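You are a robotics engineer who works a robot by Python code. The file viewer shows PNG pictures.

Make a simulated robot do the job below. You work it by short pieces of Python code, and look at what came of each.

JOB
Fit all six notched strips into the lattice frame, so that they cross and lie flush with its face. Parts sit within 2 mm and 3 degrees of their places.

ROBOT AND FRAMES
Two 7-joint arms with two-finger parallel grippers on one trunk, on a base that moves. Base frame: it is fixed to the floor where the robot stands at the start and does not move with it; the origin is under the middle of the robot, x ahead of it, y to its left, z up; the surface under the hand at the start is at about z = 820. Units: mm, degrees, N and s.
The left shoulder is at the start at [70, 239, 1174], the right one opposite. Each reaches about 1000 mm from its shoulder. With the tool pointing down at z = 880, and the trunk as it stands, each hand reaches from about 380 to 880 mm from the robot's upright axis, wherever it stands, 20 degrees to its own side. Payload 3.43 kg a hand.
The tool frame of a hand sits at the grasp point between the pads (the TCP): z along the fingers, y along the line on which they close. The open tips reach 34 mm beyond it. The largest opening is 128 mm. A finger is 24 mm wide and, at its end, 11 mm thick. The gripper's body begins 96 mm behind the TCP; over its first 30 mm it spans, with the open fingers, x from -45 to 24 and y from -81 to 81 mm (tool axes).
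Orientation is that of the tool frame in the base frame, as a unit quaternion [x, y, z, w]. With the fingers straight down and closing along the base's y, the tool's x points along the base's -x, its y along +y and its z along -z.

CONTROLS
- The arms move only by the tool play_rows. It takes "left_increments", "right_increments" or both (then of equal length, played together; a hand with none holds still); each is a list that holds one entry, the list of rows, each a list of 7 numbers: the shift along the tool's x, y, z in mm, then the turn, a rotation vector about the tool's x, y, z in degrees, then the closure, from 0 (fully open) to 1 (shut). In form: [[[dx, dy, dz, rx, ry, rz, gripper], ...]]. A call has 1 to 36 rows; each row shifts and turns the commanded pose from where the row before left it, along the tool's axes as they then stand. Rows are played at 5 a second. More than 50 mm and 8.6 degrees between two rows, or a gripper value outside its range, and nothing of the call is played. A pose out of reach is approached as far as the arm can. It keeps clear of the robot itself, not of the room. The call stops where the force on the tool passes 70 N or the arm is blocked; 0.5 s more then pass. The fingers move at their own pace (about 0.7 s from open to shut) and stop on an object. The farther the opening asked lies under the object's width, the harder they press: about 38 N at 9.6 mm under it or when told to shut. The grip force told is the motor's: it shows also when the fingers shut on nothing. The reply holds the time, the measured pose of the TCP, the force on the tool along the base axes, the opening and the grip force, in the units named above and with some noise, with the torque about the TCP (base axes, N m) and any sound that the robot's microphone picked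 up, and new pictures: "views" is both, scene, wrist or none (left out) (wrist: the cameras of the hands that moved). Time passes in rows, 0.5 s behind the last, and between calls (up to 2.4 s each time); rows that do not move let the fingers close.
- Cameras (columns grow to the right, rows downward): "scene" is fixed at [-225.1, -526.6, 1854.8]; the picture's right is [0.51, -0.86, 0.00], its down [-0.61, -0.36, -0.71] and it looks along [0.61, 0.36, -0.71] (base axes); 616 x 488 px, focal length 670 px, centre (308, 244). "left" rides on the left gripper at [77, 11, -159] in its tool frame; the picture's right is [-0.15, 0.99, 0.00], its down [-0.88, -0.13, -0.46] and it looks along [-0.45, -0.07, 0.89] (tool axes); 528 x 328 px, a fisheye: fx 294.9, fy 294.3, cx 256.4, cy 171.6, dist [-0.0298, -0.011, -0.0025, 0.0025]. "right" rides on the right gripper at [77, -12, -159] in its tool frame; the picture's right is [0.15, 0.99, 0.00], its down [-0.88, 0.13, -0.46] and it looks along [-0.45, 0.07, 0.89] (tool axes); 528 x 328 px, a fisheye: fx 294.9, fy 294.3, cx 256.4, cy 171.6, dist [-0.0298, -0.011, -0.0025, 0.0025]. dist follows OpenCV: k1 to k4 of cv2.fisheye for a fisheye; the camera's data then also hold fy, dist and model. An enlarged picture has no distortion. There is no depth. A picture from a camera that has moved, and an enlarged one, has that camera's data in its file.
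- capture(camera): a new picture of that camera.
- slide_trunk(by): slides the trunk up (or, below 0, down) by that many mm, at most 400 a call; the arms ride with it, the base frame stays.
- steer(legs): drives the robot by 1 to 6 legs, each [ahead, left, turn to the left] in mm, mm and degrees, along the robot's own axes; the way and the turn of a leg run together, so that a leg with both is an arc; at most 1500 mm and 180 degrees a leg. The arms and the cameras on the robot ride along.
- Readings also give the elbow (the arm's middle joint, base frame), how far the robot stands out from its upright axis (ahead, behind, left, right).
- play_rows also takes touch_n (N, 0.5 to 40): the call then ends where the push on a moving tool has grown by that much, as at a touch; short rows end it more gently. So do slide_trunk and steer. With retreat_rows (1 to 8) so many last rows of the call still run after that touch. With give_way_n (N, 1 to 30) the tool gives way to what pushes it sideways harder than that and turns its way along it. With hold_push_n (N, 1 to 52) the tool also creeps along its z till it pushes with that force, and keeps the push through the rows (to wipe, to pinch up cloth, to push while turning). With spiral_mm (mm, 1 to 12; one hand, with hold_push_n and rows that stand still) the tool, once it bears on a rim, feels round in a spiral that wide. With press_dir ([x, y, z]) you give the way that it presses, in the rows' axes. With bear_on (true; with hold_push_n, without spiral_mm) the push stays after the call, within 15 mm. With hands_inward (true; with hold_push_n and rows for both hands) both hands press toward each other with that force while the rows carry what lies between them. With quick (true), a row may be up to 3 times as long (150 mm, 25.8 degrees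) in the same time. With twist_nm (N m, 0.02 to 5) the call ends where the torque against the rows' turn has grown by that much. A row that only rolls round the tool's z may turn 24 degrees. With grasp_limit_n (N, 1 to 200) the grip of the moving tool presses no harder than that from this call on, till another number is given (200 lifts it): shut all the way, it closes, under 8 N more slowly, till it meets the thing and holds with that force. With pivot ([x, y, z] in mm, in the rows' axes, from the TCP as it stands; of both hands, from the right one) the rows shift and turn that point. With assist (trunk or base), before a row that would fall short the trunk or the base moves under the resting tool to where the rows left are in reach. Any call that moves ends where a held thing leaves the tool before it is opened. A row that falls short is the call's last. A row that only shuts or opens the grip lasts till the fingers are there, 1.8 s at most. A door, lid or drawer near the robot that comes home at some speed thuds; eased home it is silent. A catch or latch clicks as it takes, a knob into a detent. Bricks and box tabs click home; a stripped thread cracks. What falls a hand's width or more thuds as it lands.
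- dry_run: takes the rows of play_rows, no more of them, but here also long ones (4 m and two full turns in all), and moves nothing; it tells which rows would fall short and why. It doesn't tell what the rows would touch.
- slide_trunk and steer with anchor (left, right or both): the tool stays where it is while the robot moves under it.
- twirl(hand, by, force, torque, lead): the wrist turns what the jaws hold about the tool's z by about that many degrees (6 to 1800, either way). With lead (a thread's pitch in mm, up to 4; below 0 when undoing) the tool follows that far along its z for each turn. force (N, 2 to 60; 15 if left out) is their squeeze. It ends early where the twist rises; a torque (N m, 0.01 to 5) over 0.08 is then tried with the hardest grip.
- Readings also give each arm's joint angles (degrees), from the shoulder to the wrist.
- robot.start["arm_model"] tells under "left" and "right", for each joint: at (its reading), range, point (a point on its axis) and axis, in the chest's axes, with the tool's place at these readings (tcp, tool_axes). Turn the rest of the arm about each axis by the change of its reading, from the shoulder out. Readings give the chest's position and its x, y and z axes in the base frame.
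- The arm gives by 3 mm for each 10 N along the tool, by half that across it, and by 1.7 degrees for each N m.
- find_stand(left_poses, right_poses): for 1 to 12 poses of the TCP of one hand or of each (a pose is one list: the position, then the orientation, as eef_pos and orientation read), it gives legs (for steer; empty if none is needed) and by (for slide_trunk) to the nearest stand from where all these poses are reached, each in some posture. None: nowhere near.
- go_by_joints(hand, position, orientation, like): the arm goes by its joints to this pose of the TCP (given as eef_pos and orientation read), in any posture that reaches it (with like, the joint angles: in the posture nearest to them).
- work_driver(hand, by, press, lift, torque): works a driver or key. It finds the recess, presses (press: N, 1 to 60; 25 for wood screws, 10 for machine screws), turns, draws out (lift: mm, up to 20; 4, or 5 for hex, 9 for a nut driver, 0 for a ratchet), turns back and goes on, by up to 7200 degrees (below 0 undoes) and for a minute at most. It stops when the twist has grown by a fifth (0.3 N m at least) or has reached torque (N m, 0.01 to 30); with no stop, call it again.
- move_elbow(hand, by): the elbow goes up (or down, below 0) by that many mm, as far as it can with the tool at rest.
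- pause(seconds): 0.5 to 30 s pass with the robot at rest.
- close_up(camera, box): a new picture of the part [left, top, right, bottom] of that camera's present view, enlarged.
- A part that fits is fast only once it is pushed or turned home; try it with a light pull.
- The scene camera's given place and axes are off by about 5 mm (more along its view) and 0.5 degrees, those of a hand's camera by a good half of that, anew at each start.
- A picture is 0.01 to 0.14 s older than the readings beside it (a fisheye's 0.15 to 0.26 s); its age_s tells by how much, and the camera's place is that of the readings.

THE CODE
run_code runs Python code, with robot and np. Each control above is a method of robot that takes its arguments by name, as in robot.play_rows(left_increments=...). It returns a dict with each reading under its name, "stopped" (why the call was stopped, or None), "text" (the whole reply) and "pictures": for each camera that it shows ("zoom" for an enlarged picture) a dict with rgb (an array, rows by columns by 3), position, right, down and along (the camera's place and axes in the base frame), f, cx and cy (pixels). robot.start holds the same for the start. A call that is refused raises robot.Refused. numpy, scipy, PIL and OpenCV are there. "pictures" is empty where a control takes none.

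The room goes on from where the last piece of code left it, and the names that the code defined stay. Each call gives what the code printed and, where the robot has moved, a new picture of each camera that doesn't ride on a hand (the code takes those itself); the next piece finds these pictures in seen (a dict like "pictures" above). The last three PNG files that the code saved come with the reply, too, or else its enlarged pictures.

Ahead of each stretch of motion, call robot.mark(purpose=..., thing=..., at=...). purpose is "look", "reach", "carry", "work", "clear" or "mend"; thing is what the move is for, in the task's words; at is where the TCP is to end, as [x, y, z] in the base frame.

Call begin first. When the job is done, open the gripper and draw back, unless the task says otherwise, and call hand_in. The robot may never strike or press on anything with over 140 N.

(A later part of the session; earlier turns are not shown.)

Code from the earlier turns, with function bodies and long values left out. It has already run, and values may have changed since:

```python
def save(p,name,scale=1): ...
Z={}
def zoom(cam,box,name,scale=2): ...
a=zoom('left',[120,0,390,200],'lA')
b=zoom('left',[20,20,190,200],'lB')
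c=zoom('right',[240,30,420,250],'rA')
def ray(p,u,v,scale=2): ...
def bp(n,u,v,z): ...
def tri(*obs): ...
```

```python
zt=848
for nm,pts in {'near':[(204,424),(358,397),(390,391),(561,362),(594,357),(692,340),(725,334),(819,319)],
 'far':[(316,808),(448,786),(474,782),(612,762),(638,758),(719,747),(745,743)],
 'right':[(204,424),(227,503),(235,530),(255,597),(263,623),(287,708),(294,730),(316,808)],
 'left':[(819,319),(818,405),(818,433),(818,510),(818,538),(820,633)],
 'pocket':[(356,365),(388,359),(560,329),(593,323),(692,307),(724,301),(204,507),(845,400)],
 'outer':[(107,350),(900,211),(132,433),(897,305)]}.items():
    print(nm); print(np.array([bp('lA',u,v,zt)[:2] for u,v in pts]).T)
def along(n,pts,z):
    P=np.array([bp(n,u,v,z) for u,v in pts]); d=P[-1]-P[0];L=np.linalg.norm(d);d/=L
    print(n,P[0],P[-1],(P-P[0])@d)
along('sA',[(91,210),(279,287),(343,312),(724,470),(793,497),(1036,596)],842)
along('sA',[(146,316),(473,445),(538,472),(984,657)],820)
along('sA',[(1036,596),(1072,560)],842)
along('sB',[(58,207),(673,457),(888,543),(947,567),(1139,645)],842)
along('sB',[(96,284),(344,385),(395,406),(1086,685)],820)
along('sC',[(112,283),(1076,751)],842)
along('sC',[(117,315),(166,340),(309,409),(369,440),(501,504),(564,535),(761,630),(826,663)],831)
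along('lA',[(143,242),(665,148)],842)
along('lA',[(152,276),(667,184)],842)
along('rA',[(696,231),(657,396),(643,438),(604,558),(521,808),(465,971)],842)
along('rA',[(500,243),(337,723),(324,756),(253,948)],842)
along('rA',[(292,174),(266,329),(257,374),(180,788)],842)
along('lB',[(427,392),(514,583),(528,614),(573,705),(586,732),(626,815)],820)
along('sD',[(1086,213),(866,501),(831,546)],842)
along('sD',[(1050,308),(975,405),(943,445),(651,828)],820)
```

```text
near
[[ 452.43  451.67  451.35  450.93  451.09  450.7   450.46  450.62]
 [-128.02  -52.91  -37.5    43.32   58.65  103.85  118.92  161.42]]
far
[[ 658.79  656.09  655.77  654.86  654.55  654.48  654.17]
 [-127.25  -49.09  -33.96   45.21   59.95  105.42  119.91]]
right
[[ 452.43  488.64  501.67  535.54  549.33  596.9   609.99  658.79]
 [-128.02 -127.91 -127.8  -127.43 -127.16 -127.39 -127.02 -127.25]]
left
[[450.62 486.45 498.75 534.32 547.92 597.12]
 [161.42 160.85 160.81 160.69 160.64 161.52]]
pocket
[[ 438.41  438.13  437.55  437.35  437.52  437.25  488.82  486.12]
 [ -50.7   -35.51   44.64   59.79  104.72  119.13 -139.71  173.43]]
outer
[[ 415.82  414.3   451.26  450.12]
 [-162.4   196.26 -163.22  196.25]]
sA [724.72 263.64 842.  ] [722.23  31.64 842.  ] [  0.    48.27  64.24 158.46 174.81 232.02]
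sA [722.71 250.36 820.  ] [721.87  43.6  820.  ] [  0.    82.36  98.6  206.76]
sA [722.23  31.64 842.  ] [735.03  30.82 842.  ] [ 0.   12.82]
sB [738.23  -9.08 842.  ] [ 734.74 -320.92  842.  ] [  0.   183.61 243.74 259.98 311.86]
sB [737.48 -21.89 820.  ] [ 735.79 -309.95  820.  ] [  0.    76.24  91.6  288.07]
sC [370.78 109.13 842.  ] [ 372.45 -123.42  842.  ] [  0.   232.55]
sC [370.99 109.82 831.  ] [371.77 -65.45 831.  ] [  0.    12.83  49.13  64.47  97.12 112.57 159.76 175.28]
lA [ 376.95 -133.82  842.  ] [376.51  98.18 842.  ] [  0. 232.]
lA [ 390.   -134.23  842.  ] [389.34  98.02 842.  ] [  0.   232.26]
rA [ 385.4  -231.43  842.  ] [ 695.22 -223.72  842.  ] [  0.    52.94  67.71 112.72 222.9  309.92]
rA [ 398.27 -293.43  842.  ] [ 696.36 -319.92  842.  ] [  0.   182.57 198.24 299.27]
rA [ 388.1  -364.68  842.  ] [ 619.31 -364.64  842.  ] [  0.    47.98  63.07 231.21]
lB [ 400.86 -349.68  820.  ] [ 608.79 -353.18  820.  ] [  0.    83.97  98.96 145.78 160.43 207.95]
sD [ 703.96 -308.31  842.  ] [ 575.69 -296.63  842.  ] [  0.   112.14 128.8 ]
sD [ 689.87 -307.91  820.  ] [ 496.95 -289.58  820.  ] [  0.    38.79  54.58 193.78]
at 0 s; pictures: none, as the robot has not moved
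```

```python
src=r'''
import numpy as np, cv2
from scipy.spatial.transform import Rotation as Rot
from scipy.optimize import least_squares
from scipy.ndimage import map_coordinates, gaussian_filter
from PIL import Image
# strip local x: short strips along frame +x, long strips along frame +y. notch signs in order of rising coordinate (+1 = open upward)
STR={'A':('s',[1,-1,1]),'C':('s',[-1,-1,-1]),'F':('s',[1,-1,-1]),'D':('l',[1,1,1]),'B':('l',[-1,1,1]),'E':('l',[-1,1,-1])}
def strip_geom(P,n):
    k,sg=STR[n]; L=P['L'+k]/2; B=P['B'+k]/2; w=P['w']/2; h=P['h']; nw=P['nw']/2; th=P['th']; du=P['du']; dd=P['dd']
    cs=[P[('x' if k=='s' else 'y')+str(i)] for i in range(3)]
    top=[(-L,0)]
    for c,s in zip(cs,sg):
        if s>0: top+=[(c-nw,0),(c-nw,-du),(c+nw,-du),(c+nw,0)]
    top+=[(L,0),(L,-th),(B,-th),(B,-h)]
    for c,s in list(zip(cs,sg))[::-1]:
        if s<0: top+=[(c+nw,-h),(c+nw,-dd),(c-nw,-dd),(c-nw,-h)]
    top+=[(-B,-h),(-B,-th),(-L,-th)]
    E=[]
    for i,(a,z) in enumerate(top):
        b,z2=top[(i+1)%len(top)]
        E+=[[(a,-w,z),(b,-w,z2)],[(a,w,z),(b,w,z2)],[(a,-w,z),(a,w,z)]]
    Bx=[[(-L,-w,-th),(-B,w,0)],[(B,-w,-th),(L,w,0)]]; x=-B
    for c,s in zip(cs,sg):
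        Bx.append([(x,-w,-h),(c-nw,w,0)]); Bx.append([(c-nw,-w,-h),(c+nw,w,-du)] if s>0 else [(c-nw,-w,-dd),(c+nw,w,0)]); x=c+nw
    Bx.append([(x,-w,-h),(B,w,0)])
    return np.array(E,float),np.array(Bx,float)
def frame_geom(P):
    a=P['Ix']/2;b=P['Iy']/2;W=P['W'];H=P['H'];pw=P['pw']/2;pd=P['pd'];ph=P['ph']
    E=[];Bx=[]
    for ax in (0,1):
        # rails at +-u (normal direction), running along v
        u0,v0=(a,b) if ax==0 else (b,a)
        cs=[P[('y' if ax==0 else 'x')+str(i)] for i in range(3)]
        for s in (-1,1):
            f=(lambda u,v,z:(s*u,v,z)) if ax==0 else (lambda u,v,z:(v,s*u,z))
            v=-v0
            for c in cs:
                l,r=c-pw,c+pw;u1=u0+pd
                E.append([f(u0,v,0),f(u0,l,0)]); Bx.append([f(u0,v-(W if v==-v0 else 0),-H),f(u1,l,0)])
                for z in (0,-ph): E+=[[f(u0,l,z),f(u1,l,z)],[f(u1,l,z),f(u1,r,z)],[f(u1,r,z),f(u0,r,z)]]
                E.append([f(u0,l,-ph),f(u0,r,-ph)])
                for u in (u0,u1):
                    for q in (l,r): E.append([f(u,q,0),f(u,q,-ph)])
                Bx.append([f(u0,l,-H),f(u1,r,-ph)]); v=r
            E.append([f(u0,v,0),f(u0,v0,0)]); Bx.append([f(u0,v,-H),f(u0+pd,v0+W,0)])
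            E.append([f(u0+W,-v0-W,0),f(u0+W,v0+W,0)]);E.append([f(u0+W,-v0-W,-H),f(u0+W,v0+W,-H)]);E.append([f(u0,-v0,-H),f(u0,v0,-H)])
            Bx.append([f(u0+pd,-v0-W,-H),f(u0+W,v0+W,0)])
    Bx=np.array(Bx,float);Bx=np.stack([Bx.min(1),Bx.max(1)],1)
    return np.array(E,float),Bx
def geom(P,n): return frame_geom(P) if n=='fr' else strip_geom(P,n)
def T_(R,p):
    T=np.eye(4);T[:3,:3]=R;T[:3,3]=p;return T
def Rz(d):
    c,s=np.cos(np.radians(d)),np.sin(np.radians(d)); return np.array([[c,-s,0],[s,c,0],[0,0,1.]])
def dT(v): return T_(Rot.from_rotvec(np.radians(v[3:6])).as_matrix(),v[:3])
def ap(T,X): return X@T[:3,:3].T+T[:3,3]
inv=np.linalg.inv
def camT(p):
    R=np.stack([p['right'],p['down'],p['along']],1);U,_,V=np.linalg.svd(R);return T_(U@V,p['position'])
def hidden(o,X,Bx,eps=0.15):
    d=X-o; d=np.where(np.abs(d)<1e-9,1e-9,d)
    t0=(Bx[None,:,0]+eps-o)/d[:,None];t1=(Bx[None,:,1]-eps-o)/d[:,None]
    tn=np.minimum(t0,t1).max(2);tf=np.maximum(t0,t1).min(2)
    return ((tn<tf)&(tn<1)&(tf>0)).any(1)
def proj(p,Xc): return np.stack([Xc[...,0]/Xc[...,2]*p['f']+p['cx']-0.5,Xc[...,1]/Xc[...,2]*p['f']+p['cy']-0.5],-1)
def samples(P,poses,Tc,step=3.0,occ=()):
    G={n:geom(P,n) for n in poses}; out={}
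    for n,T in poses.items():
        E=G[n][0];ln=np.linalg.norm(E[:,1]-E[:,0],axis=1);ei=[];ts=[]
        for i,l in enumerate(ln):
            st=step if l>20 else step/2
            m=max(1,int((l-3)/st)); t=(1.5+(np.arange(m)+.5)*(l-3)/m)/l; ei+=[i]*m; ts+=list(t)
        ei=np.array(ei);ts=np.array(ts)
        X=ap(T,E[ei,0]+(E[ei,1]-E[ei,0])*ts[:,None]); D=((E[ei,1]-E[ei,0])/ln[ei,None])@T[:3,:3].T
        vis=np.ones(len(X),bool)
        for Tm,Bx in [(poses[m],G[m][1]) for m in poses]+list(occ):
            Ti=inv(Tm); vis&=~hidden(ap(Ti,Tc[:3,3]),ap(Ti,X),Bx)
        Xc=ap(inv(Tc),X); vis&=Xc[:,2]>20
        out[n]=(ei[vis],ts[vis],Xc[vis],(D@Tc[:3,:3])[vis])
    return out
def measure(p,S,rng,thr=2.0,minsep=3.5):
    if 'g' not in p: p['g']=np.stack([gaussian_filter(p['rgb'][...,c].astype(np.float32),0.8) for c in range(3)],-1)
    g=p['g'];Hh,Ww=g.shape[:2];res={}
    allp=[];alle=[];allt=[]
    pre={}
    for j,(n,(ei,ts,Xc,Dc)) in enumerate(S.items()):
        if len(ei)==0: continue
        uv=proj(p,Xc);t=proj(p,Xc+Dc*0.5)-uv;tl=np.linalg.norm(t,axis=1);t=t/np.maximum(tl,1e-9)[:,None]
        m=rng+5;ok=(uv[:,0]>m)&(uv[:,0]<Ww-m)&(uv[:,1]>m)&(uv[:,1]<Hh-m)&(tl*2>0.25*p['f']/Xc[:,2])
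        if 'mask' in p: ok[ok]&=p['mask'][uv[ok,1].astype(int),uv[ok,0].astype(int)]
        pre[n]=(ei[ok],ts[ok],uv[ok],t[ok],j*1000+ei[ok],Xc[ok,2]); allp.append(uv[ok]);alle.append(j*1000+ei[ok]);allt.append(t[ok])
    if not allp: return res
    allp=np.concatenate(allp);alle=np.concatenate(alle);allt=np.concatenate(allt)
    for n,(ei,ts,uv,t,eid,dep) in pre.items():
        if len(ei)==0: continue
        nr=np.stack([-t[:,1],t[:,0]],1)
        d=allp[None]-uv[:,None]; dn=(d*nr[:,None]).sum(2); dt=(d*t[:,None]).sum(2)
        near=(np.abs(dt)<2.2*p['f']/dep[:,None])&(alle[None]!=eid[:,None])&(np.abs(t@allt.T)>0.9)
        hi=np.where(near&(dn>0),dn,99).min(1);lo=np.where(near&(dn<=0),dn,-99).max(1)
        s=np.arange(-rng-1,rng+1.01,0.5);pr=0
        for k in (-2,-1,0,1,2):
            q=uv[:,None]+s[None,:,None]*nr[:,None]+k*t[:,None]
            pr=pr+np.stack([map_coordinates(g[...,c],[q[...,1],q[...,0]],order=1) for c in range(3)],-1)/5
        gr=np.linalg.norm(pr[:,2:]-pr[:,:-2],axis=2);s2=s[1:-1]
        gm=np.where((s2[None]<hi[:,None]/2+.3)&(s2[None]>lo[:,None]/2-.3),gr,0)
        i=gm.argmax(1);ok=(i>0)&(i<len(s2)-1);i=np.clip(i,1,len(s2)-2);r=np.arange(len(i))
        a,b,c=gr[r,i-1],gr[r,i],gr[r,i+1];ok&=(b>thr)&(b>=a)&(b>=c)&(hi>minsep)&(lo<-minsep)
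        off=s2[i]+0.5*np.clip(0.5*(a-c)/np.minimum(a-2*b+c,-1e-6),-1,1)
        q=uv+off[:,None]*nr
        xy=np.stack([(q[:,0]+.5-p['cx'])/p['f'],(q[:,1]+.5-p['cy'])/p['f']],1)
        res[n]=dict(ei=ei[ok],ts=ts[ok],xy=xy[ok],nr=nr[ok],w=p['f']*np.minimum(1,b[ok]/8),q=q[ok])
    return res
def measure_view(pics,S,rng_px=None,rng_rad=None,**k):
    out={}
    for p in pics:
        r=measure(p,S,rng_px if rng_rad is None else max(3,int(rng_rad*p['f'])),**k); p['last']=r
        for n,d in r.items(): out.setdefault(n,[]).append(d)
    return {n:{k:np.concatenate([d[k] for d in l]) for k in l[0]} for n,l in out.items()}
def resid(E,Tco,o):
    X=ap(Tco,E[o['ei'],0]+(E[o['ei'],1]-E[o['ei'],0])*o['ts'][:,None])
    return ((X[:,:2]/X[:,2:]-o['xy'])*o['nr']).sum(1)*o['w']
def overlay(p,P,poses,Tc,name,scale=2,occ=(),pts=False):
    im=cv2.resize(p['rgb'],None,fx=scale,fy=scale,interpolation=cv2.INTER_CUBIC)
    S=samples(P,poses,Tc,step=1.5,occ=occ)
    for n,(ei,ts,Xc,Dc) in S.items():
        for u,v in (proj(p,Xc)+.5)*scale-.5:
            if 0<=u<im.shape[1]-1 and 0<=v<im.shape[0]-1: cv2.circle(im,(int(u*16),int(v*16)),14,(0,255,255) if n=='fr' else (255,0,0),-1,cv2.LINE_AA,4)
    if name: Image.fromarray(im).save(name)
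    return im
def gn(fun,x0,iters=6,c=0.7,eps=1e-3):
    # fun returns (robust residuals, prior residuals)
    x=np.array(x0,float)
    for it in range(iters):
        r,q=fun(x);J=np.empty((len(r)+len(q),len(x)));r0=np.concatenate([r,q])
        for i in range(len(x)):
            y=x.copy();y[i]+=eps;J[:,i]=(np.concatenate(fun(y))-r0)/eps
        dx=np.zeros(len(x))
        for k in range(12):
            rr=(r0+J@dx)[:len(r)];cc=max(c,1.5*np.median(np.abs(rr)))
            w=np.concatenate([1/(1+(rr/cc)**2),np.ones(len(q))])
            Hs=J.T@(J*w[:,None])+1e-9*np.eye(len(x));dx=-np.linalg.solve(Hs,J.T@(w*r0))
        x+=dx
        if np.abs(dx).max()<0.01: break
    return x,np.sqrt(np.diag(inv(Hs))),fun(x)[0]
'''
open('vis.py','w').write(src); exec(src)
def zooms(cam,boxes): return [robot.close_up(camera=cam,box=[int(v) for v in b])['pictures']['zoom'] for b in boxes]
import time;t=time.time()
sb=[[x,y,x+110,y+87] for x,y in [(215,165),(140,225),(170,195),(170,280),(240,290),(305,200),(300,250),(380,230),(320,300),(380,290)]]
SP=zooms('scene',sb)
lb=[[x,y,x+100,y+100] for x in (35,115,200,285) for y in (0,65,130)]
LP=zooms('left',lb)
rb=[[x,y,x+100,y+100] for x in (250,335,420) for y in (35,100,165)]
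RP=zooms('right',rb)
print(time.time()-t,[p['f'] for p in SP+LP+RP]); print([tuple(p['position']) for p in LP])
```

```text
31.69489312171936 [3754.2, 3754.2, 3754.2, 3754.2, 3754.2, 3754.2, 3754.2, 3754.2, 3754.2, 3754.2, 700.9, 877.1, 966.0, 1053.6, 1272.8, 1346.6, 1220.7, 1450.8, 1515.1, 1086.1, 1322.1, 1390.1, 1311.7, 1467.3, 1441.8, 1033.9, 1173.8, 1132.7, 563.0, 699.2, 659.6]
[(np.float64(445.4), np.float64(31.2), np.float64(1316.2)), (np.float64(445.4), np.float64(31.2), np.float64(1316.2)), (np.float64(445.4), np.float64(31.2), np.float64(1316.2)), (np.float64(445.4), np.float64(31.2), np.float64(1316.2)), (np.float64(445.4), np.float64(31.2), np.float64(1316.2)), (np.float64(445.4), np.float64(31.2), np.float64(1316.2)), (np.float64(445.4), np.float64(31.2), np.float64(1316.2)), (np.float64(445.4), np.float64(31.2), np.float64(1316.2)), (np.float64(445.4), np.float64(31.2), np.float64(1316.2)), (np.float64(445.4), np.float64(31.2), np.float64(1316.2)), (np.float64(445.4), np.float64(31.2), np.float64(1316.2)), (np.float64(445.4), np.float64(31.2), np.float64(1316.2))]
at 0 s; pictures: 042_zoom.png, 043_zoom.png, 044_zoom.png
```

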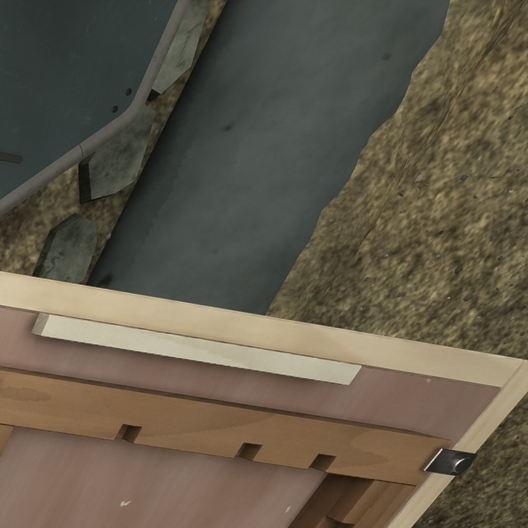

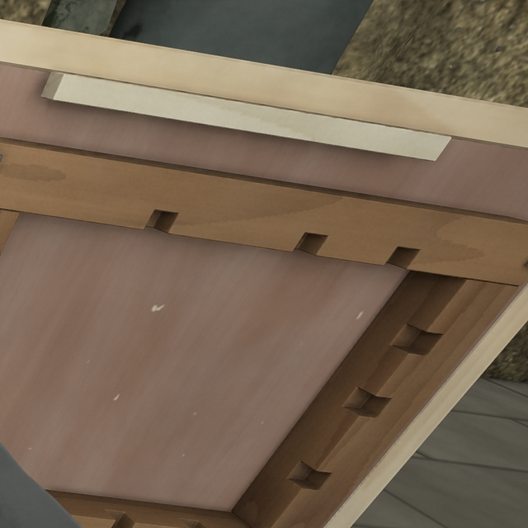

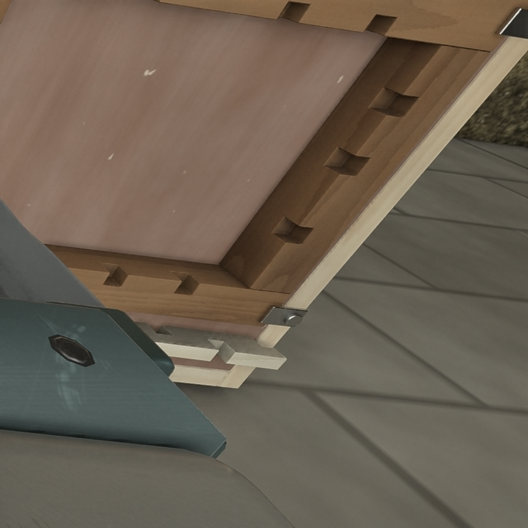

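```python
P=dict(Ls=232,Bs=207,Ll=312,Bl=287,w=13.2,h=22,nw=15.5,th=11,du=11,dd=11,x0=-60,x1=-11.8,x2=50.8,y0=-60.5,y1=35.5,y2=96,Ix=208,Iy=289,W=35,H=28,pw=15.2,pd=13,ph=11,z0=820)
PL={'fr':[554,17,0],'A':[731,140,-90],'B':[743,-172,-90],'C':[383,-18,-90],'D':[540,-221,181.4],'E':[553,-300,-5],'F':[503,-358,0]}
CO={'scene':np.zeros(6),'left':np.zeros(6),'right':np.zeros(6)}
def pose0(P,n,v): return T_(Rz(v[2]),[v[0],v[1],P['z0']+(P['H'] if n=='fr' else P['h'])])
clicks=[('fr','-Ix/2,-Iy/2,0',[('lA',204,424),('rA',912,481),('sF',476,788)]),('fr','Ix/2,-Iy/2,0',[('lA',316,808),('sF',861,262)]),
('fr','-Ix/2,Iy/2,0',[('lA',819,319),('sE',346,714)]),('fr','Ix/2,Iy/2,0',[('sE',847,192),('sA',239,526)]),('fr','Ix/2,Iy/2,-H',[('sE',857,275),('sA',249,630),('lA',807,722)]),
('fr','-Ix/2-W,Iy/2+W,0',[('sE',127,760),('lA',900,211)]),('fr','-Ix/2-W,Iy/2+W,-H',[('sE',145,838)]),('fr','-Ix/2-W,-Iy/2-W,0',[('sF',524,948),('lA',107,350)]),
('fr','Ix/2,y2+pw/2,0',[('sA',416,597),('lA',745,743)]),('fr','Ix/2,y2-pw/2,0',[('sA',483,623),('lA',719,747)]),('fr','Ix/2,y2-pw/2,-ph',[('sA',486,666)]),('fr','Ix/2+pd,y2-pw/2,0',[('sA',517,588)]),
('fr','Ix/2,y1+pw/2,0',[('sA',676,702),('lA',638,758)]),('fr','Ix/2,y0+pw/2,0',[('sA',1102,874),('lA',474,782),('sF',564,138)]),
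('fr','x0-pw/2,-Iy/2,0',[('sF',546,691),('lA',227,503)]),('fr','x1-pw/2,-Iy/2,0',[('sF',640,565),('lA',255,597)]),('fr','x2-pw/2,-Iy/2,0',[('sF',754,408),('lA',287,708)]),
('A','-Ls/2,-w/2,0',[('sA',91,210)]),('A','Ls/2,-w/2,0',[('sA',1036,596),('lA',579,871)]),('A','Ls/2,w/2,0',[('sA',1072,560),('lA',580,890)]),('A','Bs/2,-w/2,-h',[('sA',984,657)]),('A','Ls/2,-w/2,-th',[('sA',1036,639)]),('A','-Bs/2,-w/2,-h',[('sA',146,316)]),
('B','-Ll/2,-w/2,0',[('sB',58,207),('lA',517,901)]),('B','Ll/2,-w/2,0',[('sB',1139,645)]),('B','Bl/2,-w/2,-h',[('sB',1086,685)]),
('C','-Ls/2,-w/2,0',[('sC',112,283),('lA',665,148)]),('C','Ls/2,-w/2,0',[('sC',1076,751),('lA',143,242)]),
('D','Ll/2,w/2,0',[('lB',643,301),('rA',696,231)]),('D','Ll/2,-w/2,0',[('lB',673,296),('rA',747,239)]),('D','-Ll/2,w/2,0',[('rA',465,971),('sD',707,99)]),
('E','-Ll/2,-w/2,0',[('lB',514,362),('rA',500,243)]),('E','-Ll/2,w/2,0',[('lB',545,361),('rA',546,254)]),('E','Ll/2,-w/2,0',[('sD',1086,213)]),('E','y1-nw/2,-w/2,0',[('rA',337,723),('sD',831,546)]),
('F','-Ls/2,-w/2,0',[('lB',339,363),('rA',292,174)]),('F','-Ls/2,w/2,0',[('lB',368,359),('rA',336,180)]),('F','Ls/2,-w/2,0',[('lB',587,852),('rA',180,788),('sD',1123,527)]),('F','Ls/2,w/2,0',[('lB',611,849),('rA',211,791),('sD',1073,505)])]
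PK=list(P);P0=dict(P);camof={'s':'scene','l':'left','r':'right'}
def pack(): return np.concatenate([[P[k] for k in PK]]+[PL[n] for n in PL]+[CO[c] for c in CO])
def unpack(x):
    p=dict(zip(PK,x));i=len(PK);pl={}
    for n in PL: pl[n]=x[i:i+3];i+=3
    co={}
    for c in CO: co[c]=x[i:i+6];i+=6
    return p,pl,co
SIG={'scene':np.array([4,4,7,.4,.4,.4]),'left':np.array([2,2,3,.25,.25,.25]),'right':np.array([2,2,3,.25,.25,.25])}
def f1(x):
    p,pl,co=unpack(x);r=[]
    for n,ex,ob in clicks:
        X=ap(pose0(p,n,pl[n]),np.array(eval(ex,{},p),float))
        for im,u,v in ob:
            r+=list(proj(Z[im],ap(inv(camT(Z[im])@dT(co[camof[im[0]]])),X))-(np.array([u,v])+.5)/2+.5)
    return np.array(r),np.concatenate([co[c]/SIG[c] for c in co]+[[(p[k]-P0[k])/3 for k in PK]])
x,sd,r=gn(f1,pack(),c=1.5)
P,PL,CO=unpack(x);print({k:round(v,2) for k,v in P.items()});print(PL,CO,np.abs(r).max(),r.std())
V0={'scene':SP,'left':LP,'right':RP}
for rng in (5,4,3):
    poses={n:pose0(P,n,PL[n]) for n in PL}
    OB={c:measure_view(V0[c],samples(P,poses,camT(V0[c][0])@dT(CO[c])),rng_px=rng) for c in V0}
    def f2(x):
        p,pl,co=unpack(x);r=[];G={n:geom(p,n)[0] for n in pl}
        for c in OB:
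            Ti=inv(camT(V0[c][0])@dT(co[c]))
            for n,o in OB[c].items(): r.append(resid(G[n],Ti@pose0(p,n,pl[n]),o))
        return np.concatenate(r),2*np.concatenate([co[c]/SIG[c] for c in co]+[[(p[k]-P0[k])/3 for k in PK]])
    x,sd,r=gn(f2,pack());P,PL,CO=unpack(x);print(len(r),np.median(np.abs(r)))
print({k:round(float(v),2) for k,v in P.items()});print(PL,CO)
poses={n:pose0(P,n,PL[n]) for n in PL}
overlay(Z['sA'],P,poses,camT(SP[0])@dT(CO['scene']),'o1.png');overlay(Z['lA'],P,poses,camT(LP[0])@dT(CO['left']),'o2.png');overlay(Z['rA'],P,poses,camT(RP[0])@dT(CO['right']),'o3.png');
```

```text
{'Ls': np.float64(231.54), 'Bs': np.float64(206.62), 'Ll': np.float64(310.91), 'Bl': np.float64(288.93), 'w': np.float64(13.3), 'h': np.float64(22.33), 'nw': np.float64(15.35), 'th': np.float64(11.26), 'du': np.float64(11.0), 'dd': np.float64(11.0), 'x0': np.float64(-60.51), 'x1': np.float64(-12.71), 'x2': np.float64(49.31), 'y0': np.float64(-60.16), 'y1': np.float64(34.77), 'y2': np.float64(95.03), 'Ix': np.float64(207.78), 'Iy': np.float64(289.48), 'W': np.float64(35.42), 'H': np.float64(28.36), 'pw': np.float64(15.66), 'pd': np.float64(12.35), 'ph': np.float64(11.16), 'z0': np.float64(819.23)}
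{'fr': array([554.59,  18.61,   0.32]), 'A': array([733.52, 135.19, -90.74]), 'B': array([ 746.39, -176.38,  -90.66]), 'C': array([382.5 , -16.63, -89.79]), 'D': array([ 539.22, -217.27,  180.72]), 'E': array([ 552.42, -297.45,   -5.44]), 'F': array([ 502.59, -356.61,   -0.26])} {'scene': array([ 2.74, -1.43,  1.38, -0.14,  0.34,  0.11]), 'left': array([ 0.18, -0.14, -0.21,  0.12,  0.08,  0.01]), 'right': array([ 0.29, -0.34, -0.77,  0.1 ,  0.1 ,  0.07])} 5.56492692850361 0.9261654553662195
15084 0.22456507987868143
15339 0.2158963351654697
15168 0.20786088408061038
{'Ls': 231.37, 'Bs': 206.39, 'Ll': 311.35, 'Bl': 286.42, 'w': 13.54, 'h': 23.1, 'nw': 15.35, 'th': 11.11, 'du': 11.96, 'dd': 11.16, 'x0': -59.97, 'x1': -11.93, 'x2': 49.97, 'y0': -60.0, 'y1': 34.98, 'y2': 94.95, 'Ix': 208.52, 'Iy': 288.36, 'W': 35.4, 'H': 28.89, 'pw': 15.47, 'pd': 12.44, 'ph': 11.91, 'z0': 819.59}
{'fr': array([554.88,  16.86,   0.24]), 'A': array([734.35, 132.99, -90.76]), 'B': array([ 746.65, -178.51,  -90.68]), 'C': array([383.3 , -18.25, -89.75]), 'D': array([ 540.47, -218.34,  180.61]), 'E': array([ 553.56, -298.7 ,   -5.51]), 'F': array([ 503.41, -357.63,   -0.28])} {'scene': array([-0.45,  0.33,  2.27, -0.05,  0.54,  0.03]), 'left': array([ 0.99, -0.24,  0.7 ,  0.01, -0.12, -0.09]), 'right': array([-1.1 ,  0.13, -1.77, -0.04,  0.17, -0.08])}
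at 0 s; pictures: o1.png, o2.png, o3.png
```

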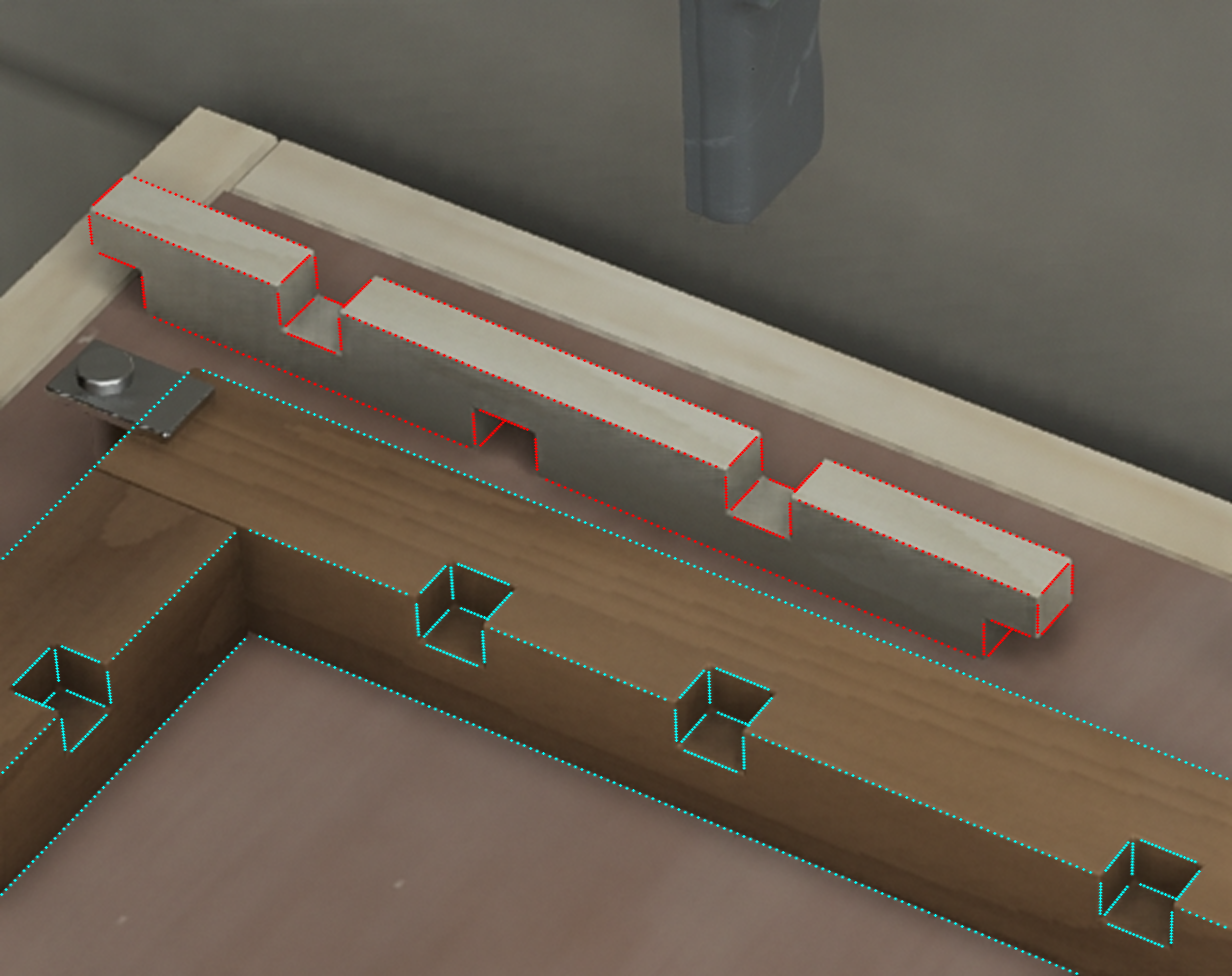

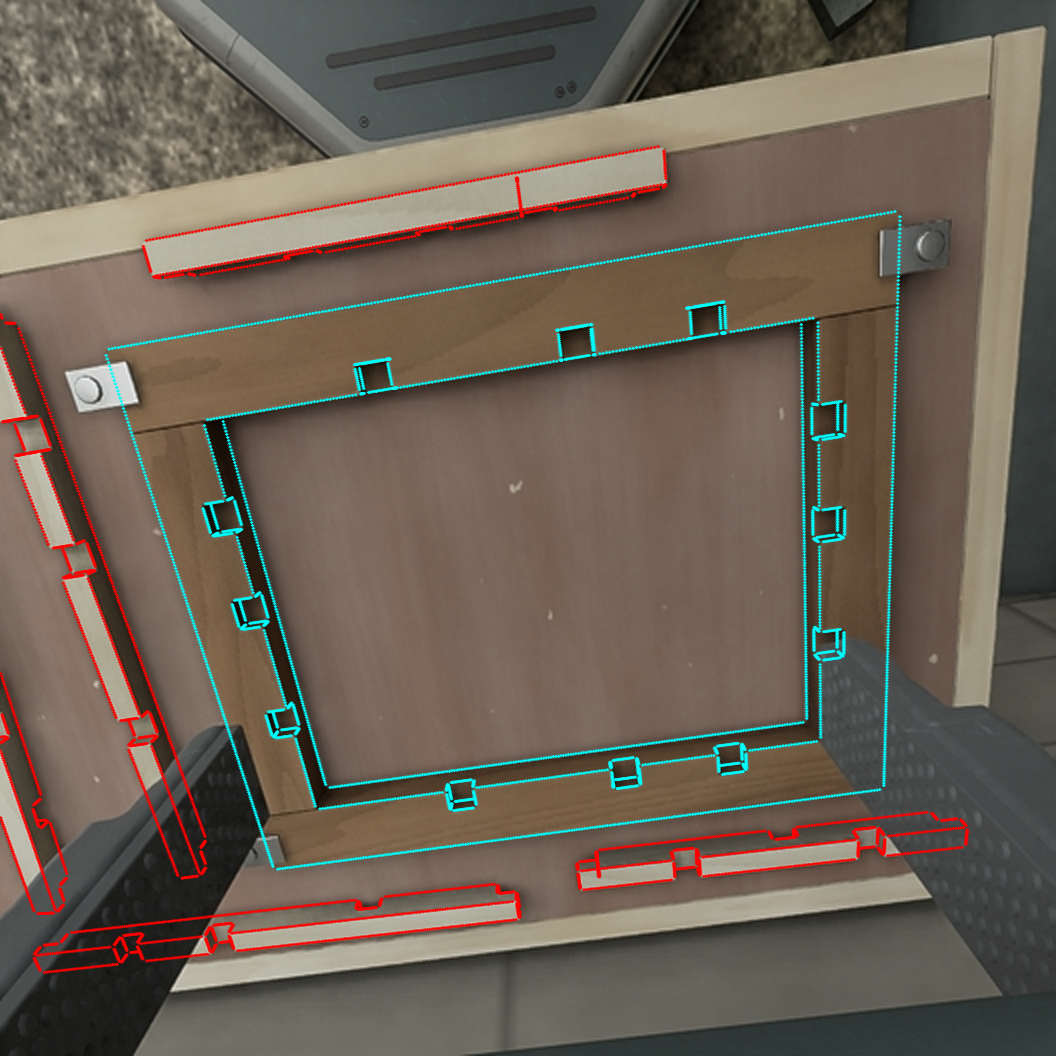

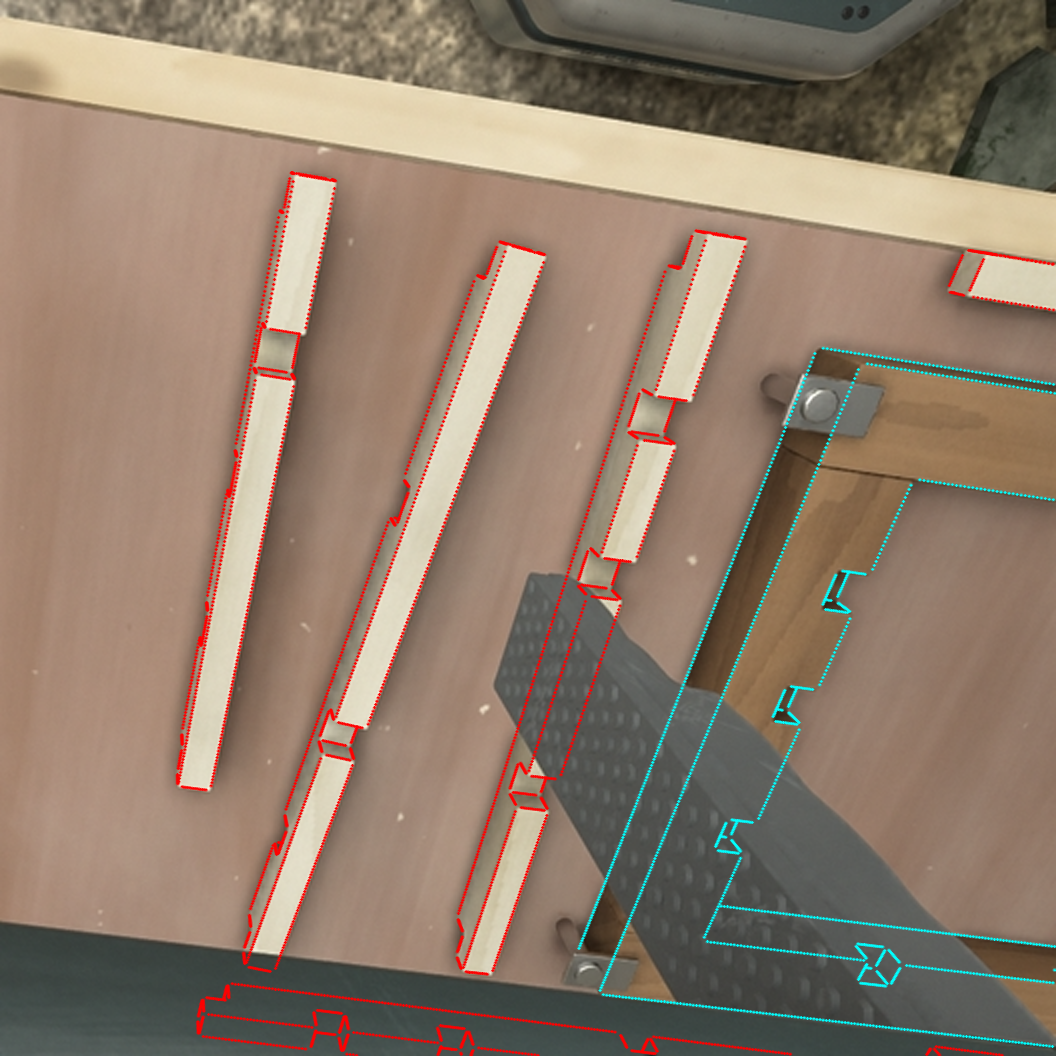

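```python
w1=zoom('scene',[230,60,470,250],'sW')
w2=zoom('left',[380,60,528,230],'lW')
w3=zoom('right',[0,80,140,220],'rW')
```

```text
at 0 s; pictures: sW.png, lW.png, rW.png
```

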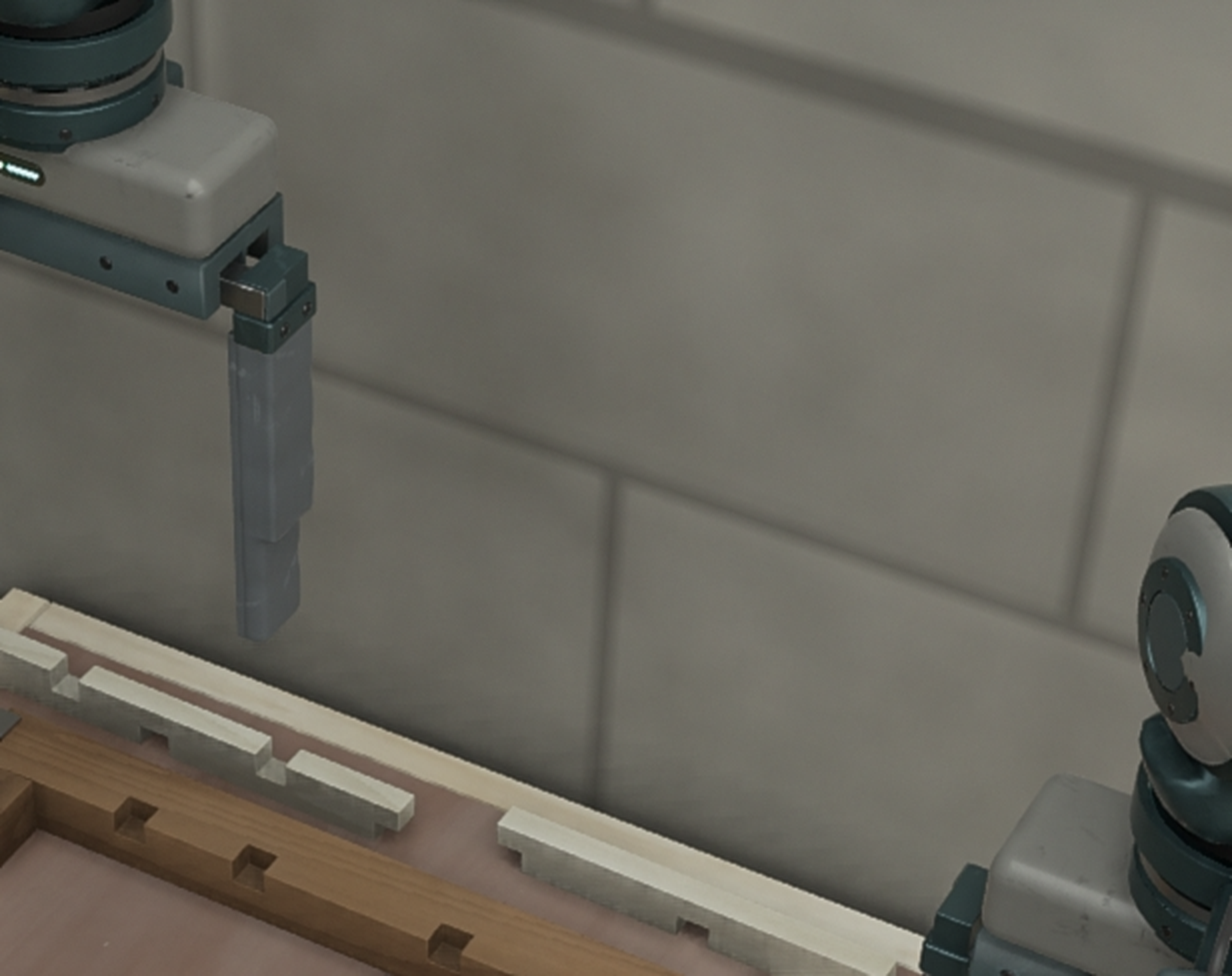

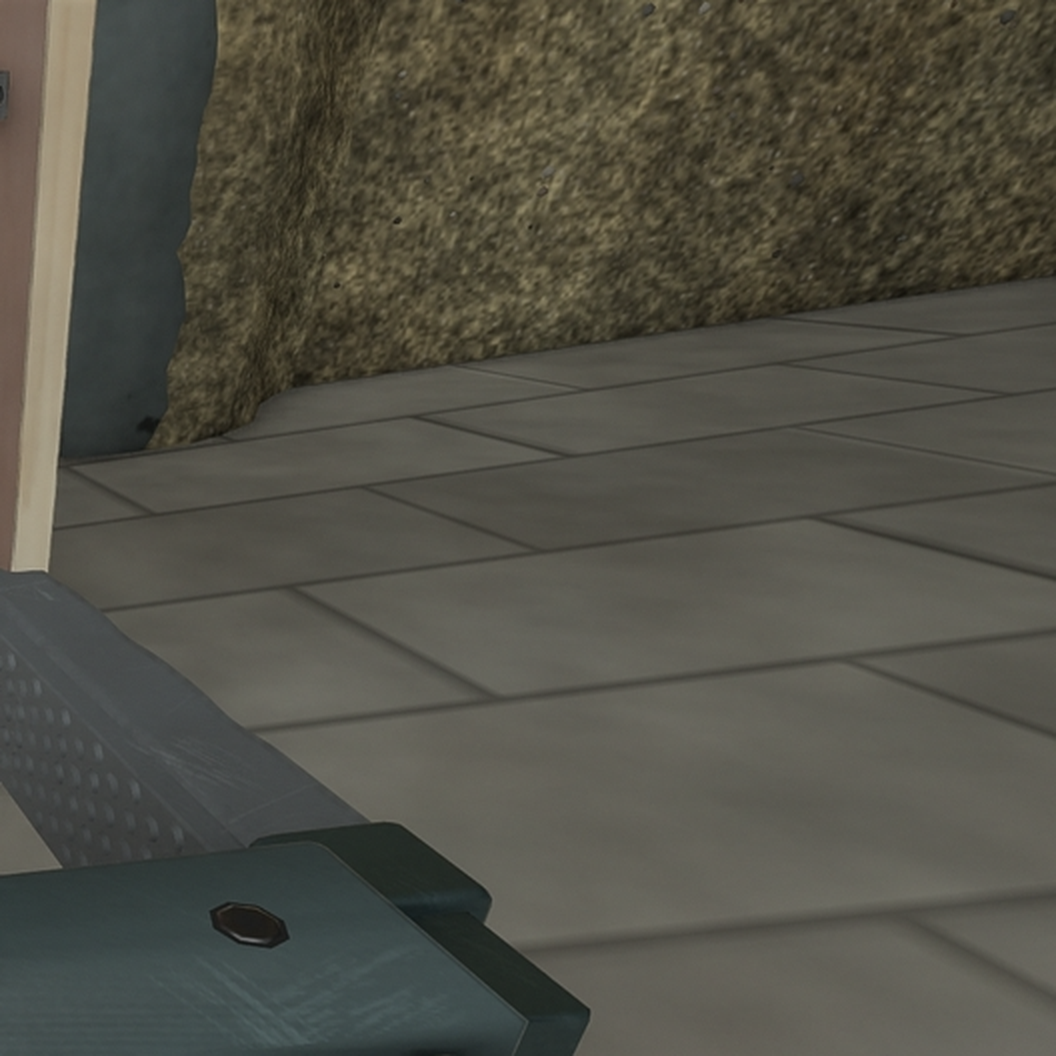

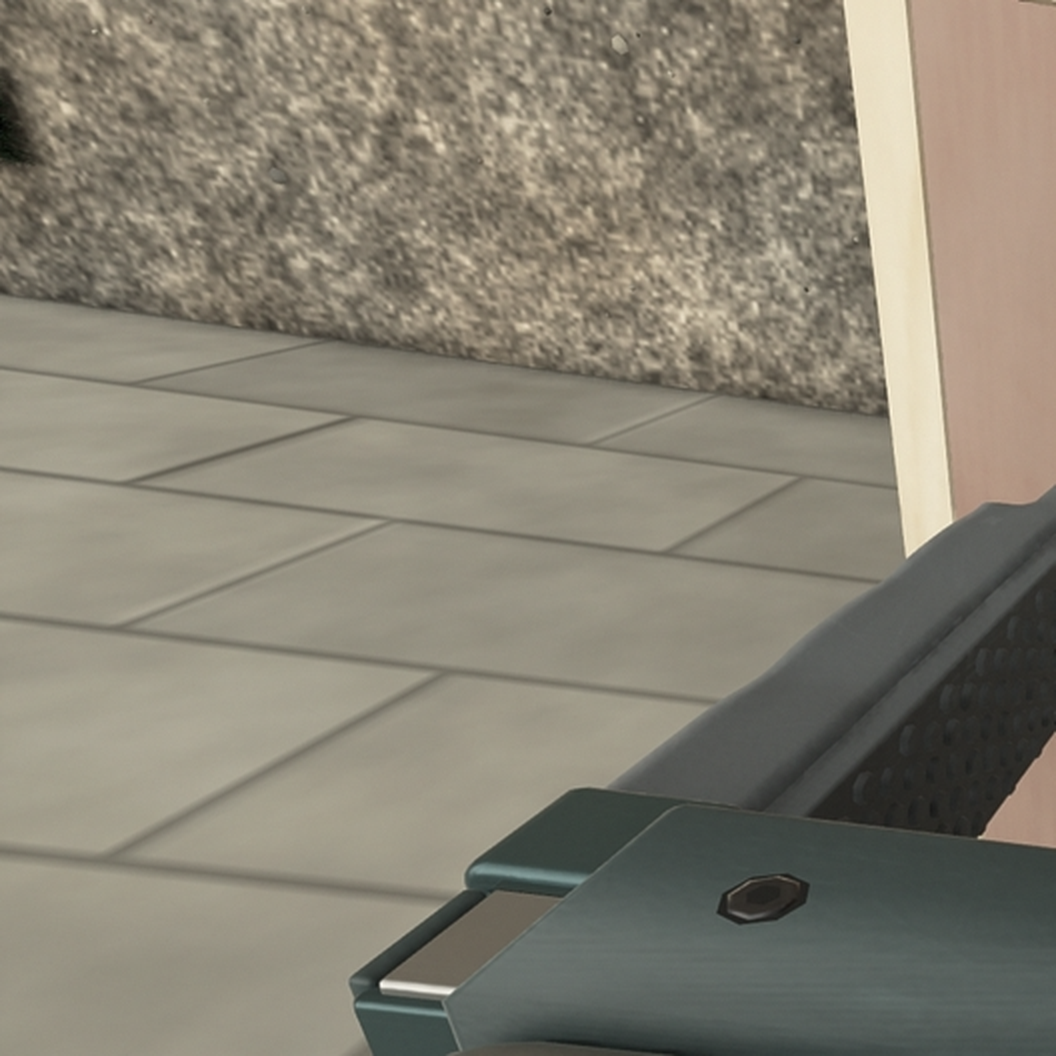

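```python
def rayc(n,u,v):
    p=Z[n];T=camT(p)@dT(CO[camof[n[0]]]);d=T[:3,:3]@np.array([((u+.5)/2-p['cx'])/p['f'],((v+.5)/2-p['cy'])/p['f'],1]);return T[:3,3],d/np.linalg.norm(d)
def onpl(n,u,v,ax,val):
    o,d=rayc(n,u,v);return o+d*(val-o[ax])/d[ax]
for a,b in [(('sW',613,490),('lA',508,965)),(('sW',598,780),('lA',506,1040))]:
    o1,d1=rayc(*a);o2,d2=rayc(*b);t=np.linalg.solve(np.stack([d1[:2],-d2[:2]],1),o2[:2]-o1[:2]);print(o1+t[0]*d1,o2+t[1]*d2)
print('floor/wall',onpl('rW',720,394,2,0),onpl('rW',330,341,2,0))
print('table far edge',onpl('sW',300,690,2,821),onpl('lA',508,948,2,821),'near',onpl('lA',330,158,2,821),'rim',onpl('lA',800,127,2,821))
print('body',onpl('sW',205,318,0,523-24),onpl('sW',205,262,0,523-24),onpl('sW',283,195,0,523+24),onpl('sW',240,632,0,511),onpl('sW',262,640,0,511),onpl('sW',268,543,0,511),onpl('sW',265,352,0,511))
AM=robot.start['arm_model']
ST=robot.start
def fk(hand,q,st=None):
    st=st or ST
    m=AM[hand];T=np.eye(4);pts=[]
    for i in range(7):
        a=np.array(m['axis'][i]);a/=np.linalg.norm(a);p=np.array(m['point'][i]);pts.append(ap(T,p))
        R=Rot.from_rotvec(a*np.radians(q[i]-m['at'][i])).as_matrix();T=T@T_(R,p-R@p)
    C=T_(np.array(st['chest axes']).T,st['chest position'])
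    return C@T@T_(np.array(m['tool_axes']).T,m['tcp']),ap(C,np.array(pts))
for h in ('left','right'): print(fk(h,ST[h+'_joint angles'])[0])
def down(psi): return Rz(psi)@np.diag([1.,-1,-1])
def Tp(x,y,z,psi): return T_(down(psi),[x,y,z])
def pq(T): return list(map(float,T[:3,3]))+list(map(float,Rot.from_matrix(T[:3,:3]).as_quat()))
for h,nm,T in [('right','D',Tp(540,-218,858,180)),('right','Dp',Tp(543,17,864,90)),('right','A',Tp(734,114,858,90)),('left','A',Tp(734,114,858,-90)),('left','Ap',Tp(574,-43,864,0)),('right','B',Tp(746,-178,858,90)),('right','B',Tp(746,-178,858,-90)),('right','Bp',Tp(605,17,864,-90)),('right','F',Tp(522,-357,858,0)),('right','Fp',Tp(574,112,864,0)),('right','Fp',Tp(574,112,864,180)),('right','C',Tp(383,-37,858,90)),('left','C',Tp(383,-37,858,-90))]:
    print(h,nm,robot.find_stand(**{h+'_poses':[pq(T)]})['text'])
```

```text
[804.54 -38.25 986.7 ] [804.54 -38.25 821.56]
[807.99 -38.13 823.2 ] [807.99 -38.13 891.96]
floor/wall [  812.73 -1239.57     0.  ] [  815.74 -1639.92     0.  ]
table far edge [795.35 109.41 821.  ] [791.27 -36.15 821.  ] near [355.94 -47.38 821.  ] rim [375.04 160.73 821.  ]
body [ 499.    -43.93 1254.67] [ 499.    -44.73 1274.82] [ 547.    -42.46 1270.71] [ 511.    -44.79 1124.02] [ 511.    -53.32 1124.21] [ 511.    -56.65 1165.91] [ 511.    -57.38 1239.87]
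[[  -1.     -0.      0.    517.63]
 [  -0.      1.     -0.     20.68]
 [  -0.     -0.     -1.   1160.2 ]
 [   0.      0.      0.      1.  ]]
[[  -1.      0.      0.    449.49]
 [   0.      1.      0.   -396.77]
 [  -0.      0.     -1.   1085.19]
 [   0.      0.      0.      1.  ]]
right D legs: []
by: 0.0
right Dp legs: []
by: 0.0
right A legs: [[150.0, -75.0, 0.0], [0.0, 0.0, 15.0]]
by: 0.0
left A legs: [[75.0, 0.0, 0.0]]
by: 0.0
left Ap legs: []
by: 0.0
right B legs: [[75.0, 0.0, 0.0]]
by: 0.0
right B legs: [[75.0, 0.0, 0.0]]
by: 0.0
right Bp legs: []
by: 0.0
right F legs: []
by: 0.0
right Fp legs: []
by: 0.0
right Fp legs: []
by: 0.0
right C legs: []
by: 0.0
left C legs: []
by: 0.0
at 0 s; pictures: scene
```

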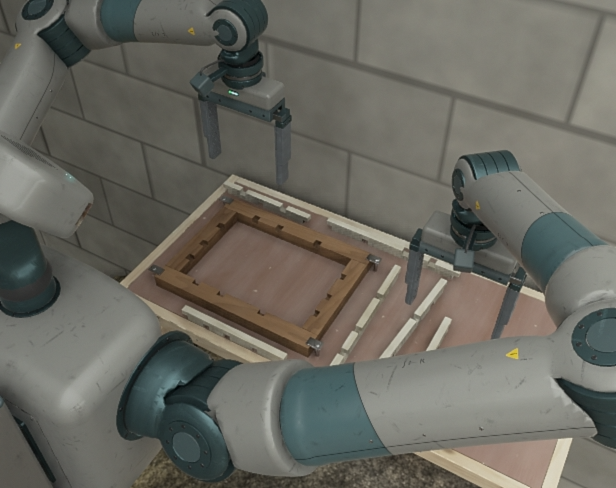

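```python
def vT(v):
    v=list(v)+[0,0][:6-len(v)]
    return T_(Rot.from_rotvec(np.radians([v[4],v[5],0])).as_matrix()@down(v[3]),v[:3])
def Tv(T,near):
    z=T[:3,2];ax=np.cross([0,0,-1.],z);s=np.linalg.norm(ax);rv=ax/s*np.arcsin(s) if s>1e-9 else np.zeros(3)
    R=Rot.from_rotvec(-rv).as_matrix()@T[:3,:3];psi=np.degrees(np.arctan2(R[1,0],R[0,0]));psi=near+(psi-near+180)%360-180
    return np.array([*T[:3,3],psi,*np.degrees(rv[:2])])
def measT(h,st=None):
    st=st or ST
    return T_(Rot.from_quat(st[h+'_orientation']).as_matrix(),st[h+'_eef_pos'])
CMD={h:Tv(measT(h),180) for h in ('left','right')};GR={'left':0.,'right':0.}
def clo(w): return float(np.clip(1-w/128,0,1))
def dense(wps,r=40):
    W=[np.array(list(w)+[0,0][:6-len(w)],float) for w in wps];out=[W[0]]
    for i in range(1,len(W)-1):
        a,b,c=W[i-1],W[i],W[i+1];la=np.linalg.norm((b-a)[:3]);lc=np.linalg.norm((c-b)[:3])
        ri=r[i-1] if hasattr(r,'__len__') else r
        ra,rc=ri if hasattr(ri,'__len__') else (ri,ri)
        p=b+(a-b)*min(.5 if i>1 else .95,ra/max(la,1e-6));q=b+(c-b)*min(.5 if i<len(W)-2 else .95,rc/max(lc,1e-6))
        s=out[-1];out+=[s+(p-s)*t for t in np.linspace(0,1,30)[1:]]
        out+=[(1-t)**2*p+2*t*(1-t)*b+t*t*q for t in np.linspace(0,1,30)[1:]]
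    s=out[-1];out+=[s+(W[-1]-s)*t for t in np.linspace(0,1,30)[1:]]
    return np.array(out)
def cost(D,v,w):
    d=np.diff(D,axis=0);return np.concatenate([[0],np.cumsum(np.maximum(np.linalg.norm(d[:,:3],axis=1)/v,np.linalg.norm(d[:,3:],axis=1)/w)+1e-9)])
def prof(n):
    k=np.arange(n)+.5;s=np.minimum(1,np.minimum(k,n-k)/2.5);return s
def plan(paths,v=40,w=8,r=40,grip={}):
    DD={h:dense([CMD[h]]+list(p),r[h] if isinstance(r,dict) else r) for h,p in paths.items()};CC={h:cost(DD[h],v,w) for h in DD}
    n=1
    while prof(n).sum()<max(c[-1] for c in CC.values()): n+=1
    u=np.cumsum(prof(n))/prof(n).sum();rows={};tr={}
    for h in DD:
        V=np.stack([np.interp(u*CC[h][-1],CC[h],DD[h][:,j]) for j in range(6)],1);T=vT(CMD[h]);rw=[]
        for i,x in enumerate(V):
            T2=vT(x);d=inv(T)@T2;T=T2
            g=grip.get(h,GR[h]);g=g(x,i) if callable(g) else g
            rw.append([*map(float,d[:3,3]),*map(float,np.degrees(Rot.from_matrix(d[:3,:3]).as_rotvec())),float(g)])
        rows[h]=rw;tr[h]=V
    return rows,tr
LOG=[]
def report(hs):
    for h in hs:
        print(h,'cmd',CMD[h],'meas',Tv(measT(h),CMD[h][3]),'F',ST[h+'_ft_force'],'M',ST[h+'_wrist_torque'],'w',ST[h+'_width'],ST[h+'_grip_force'],'q',ST[h+'_joint angles'])
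    print('t',ST['time_s'],'stopped',ST['stopped'],'chest',ST['chest position'],[l for l in ST['text'].split('\n') if not l.startswith(('left_','right_','time_s','trunk tr','robot x','stands','chest'))])
def play(rows,ends,**k):
    global ST
    ST=robot.play_rows(**{h+'_increments':[rows[h]] for h in rows},**k);LOG.append(ST)
    for h in rows:
        GR[h]=rows[h][-1][6];CMD[h]=np.array(ends[h]) if not ST['stopped'] else Tv(measT(h),ends[h][3])
    report(rows);return ST
def go(paths,v=40,w=8,r=40,grip={},hold=0,**k):
    rows,tr=plan(paths,v,w,r,grip)
    for h in rows: rows[h]+=[[0,0,0,0,0,0,rows[h][-1][6]]]*hold
    return play(rows,{h:tr[h][-1] for h in tr},**k)
def dry(paths,v=40,w=8,r=40):
    rows,tr=plan(paths,v,w,r);print({h:len(x) for h,x in rows.items()},robot.dry_run(**{h+'_increments':[rows[h]] for h in rows})['text'])
def dry_long(paths):
    rows={}
    for h,p in paths.items():
        T=vT(CMD[h]);rows[h]=[]
        for x in p:
            T2=vT(x);d=inv(T)@T2;T=T2;rows[h].append([*map(float,d[:3,3]),*map(float,np.degrees(Rot.from_matrix(d[:3,:3]).as_rotvec())),0.7])
    print(robot.dry_run(**{h+'_increments':[rows[h]] for h in rows})['text'])
print(vT([0,0,0,90,0,-8])[:3,2])
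Aw=[715,125,975,269,0,-5]
dry_long({'right':[[540,-218,920,180],[540,-218,858,180],[540,-218,920,180],[543,17,920,90],[543,17,863,90],[543,17,930,90],[730,-178,940,90,0,-10],[730,-178,940,90,0,-10],[730,-178,940,90,0,-10],[730,-178,940,90,0,-10],[730,-178,940,90,0,-10],[742,-178,858,90,0,-10],[730,-178,920,90,0,-10],[600,-120,920,45],[580,-50,920,-30],[605,17,920,-90],[605,17,863,-90]],
'left':[Aw]*6+[[732,119,858,269,0,-5],[720,119,920,269,0,-5],[569,-43,920,360],[569,-43,863,360],[569,-43,930,360]]+[[520,380,1000,330]]*6})
```

```text
[ 0.14  0.   -0.99]
right hand would fall short: row 4, 5, 6, 7, 8, 9, 10, 11, 12, 13, 14, 15, 16, 17 (row 4: joint 1, 2 at its end (1 is at the shoulder); short by 191.0 mm and 73.0 degrees; another posture of the arm reaches the last pose; with assist the robot looks for a place from which the rows are in reach)
at 0 s; pictures: scene
```

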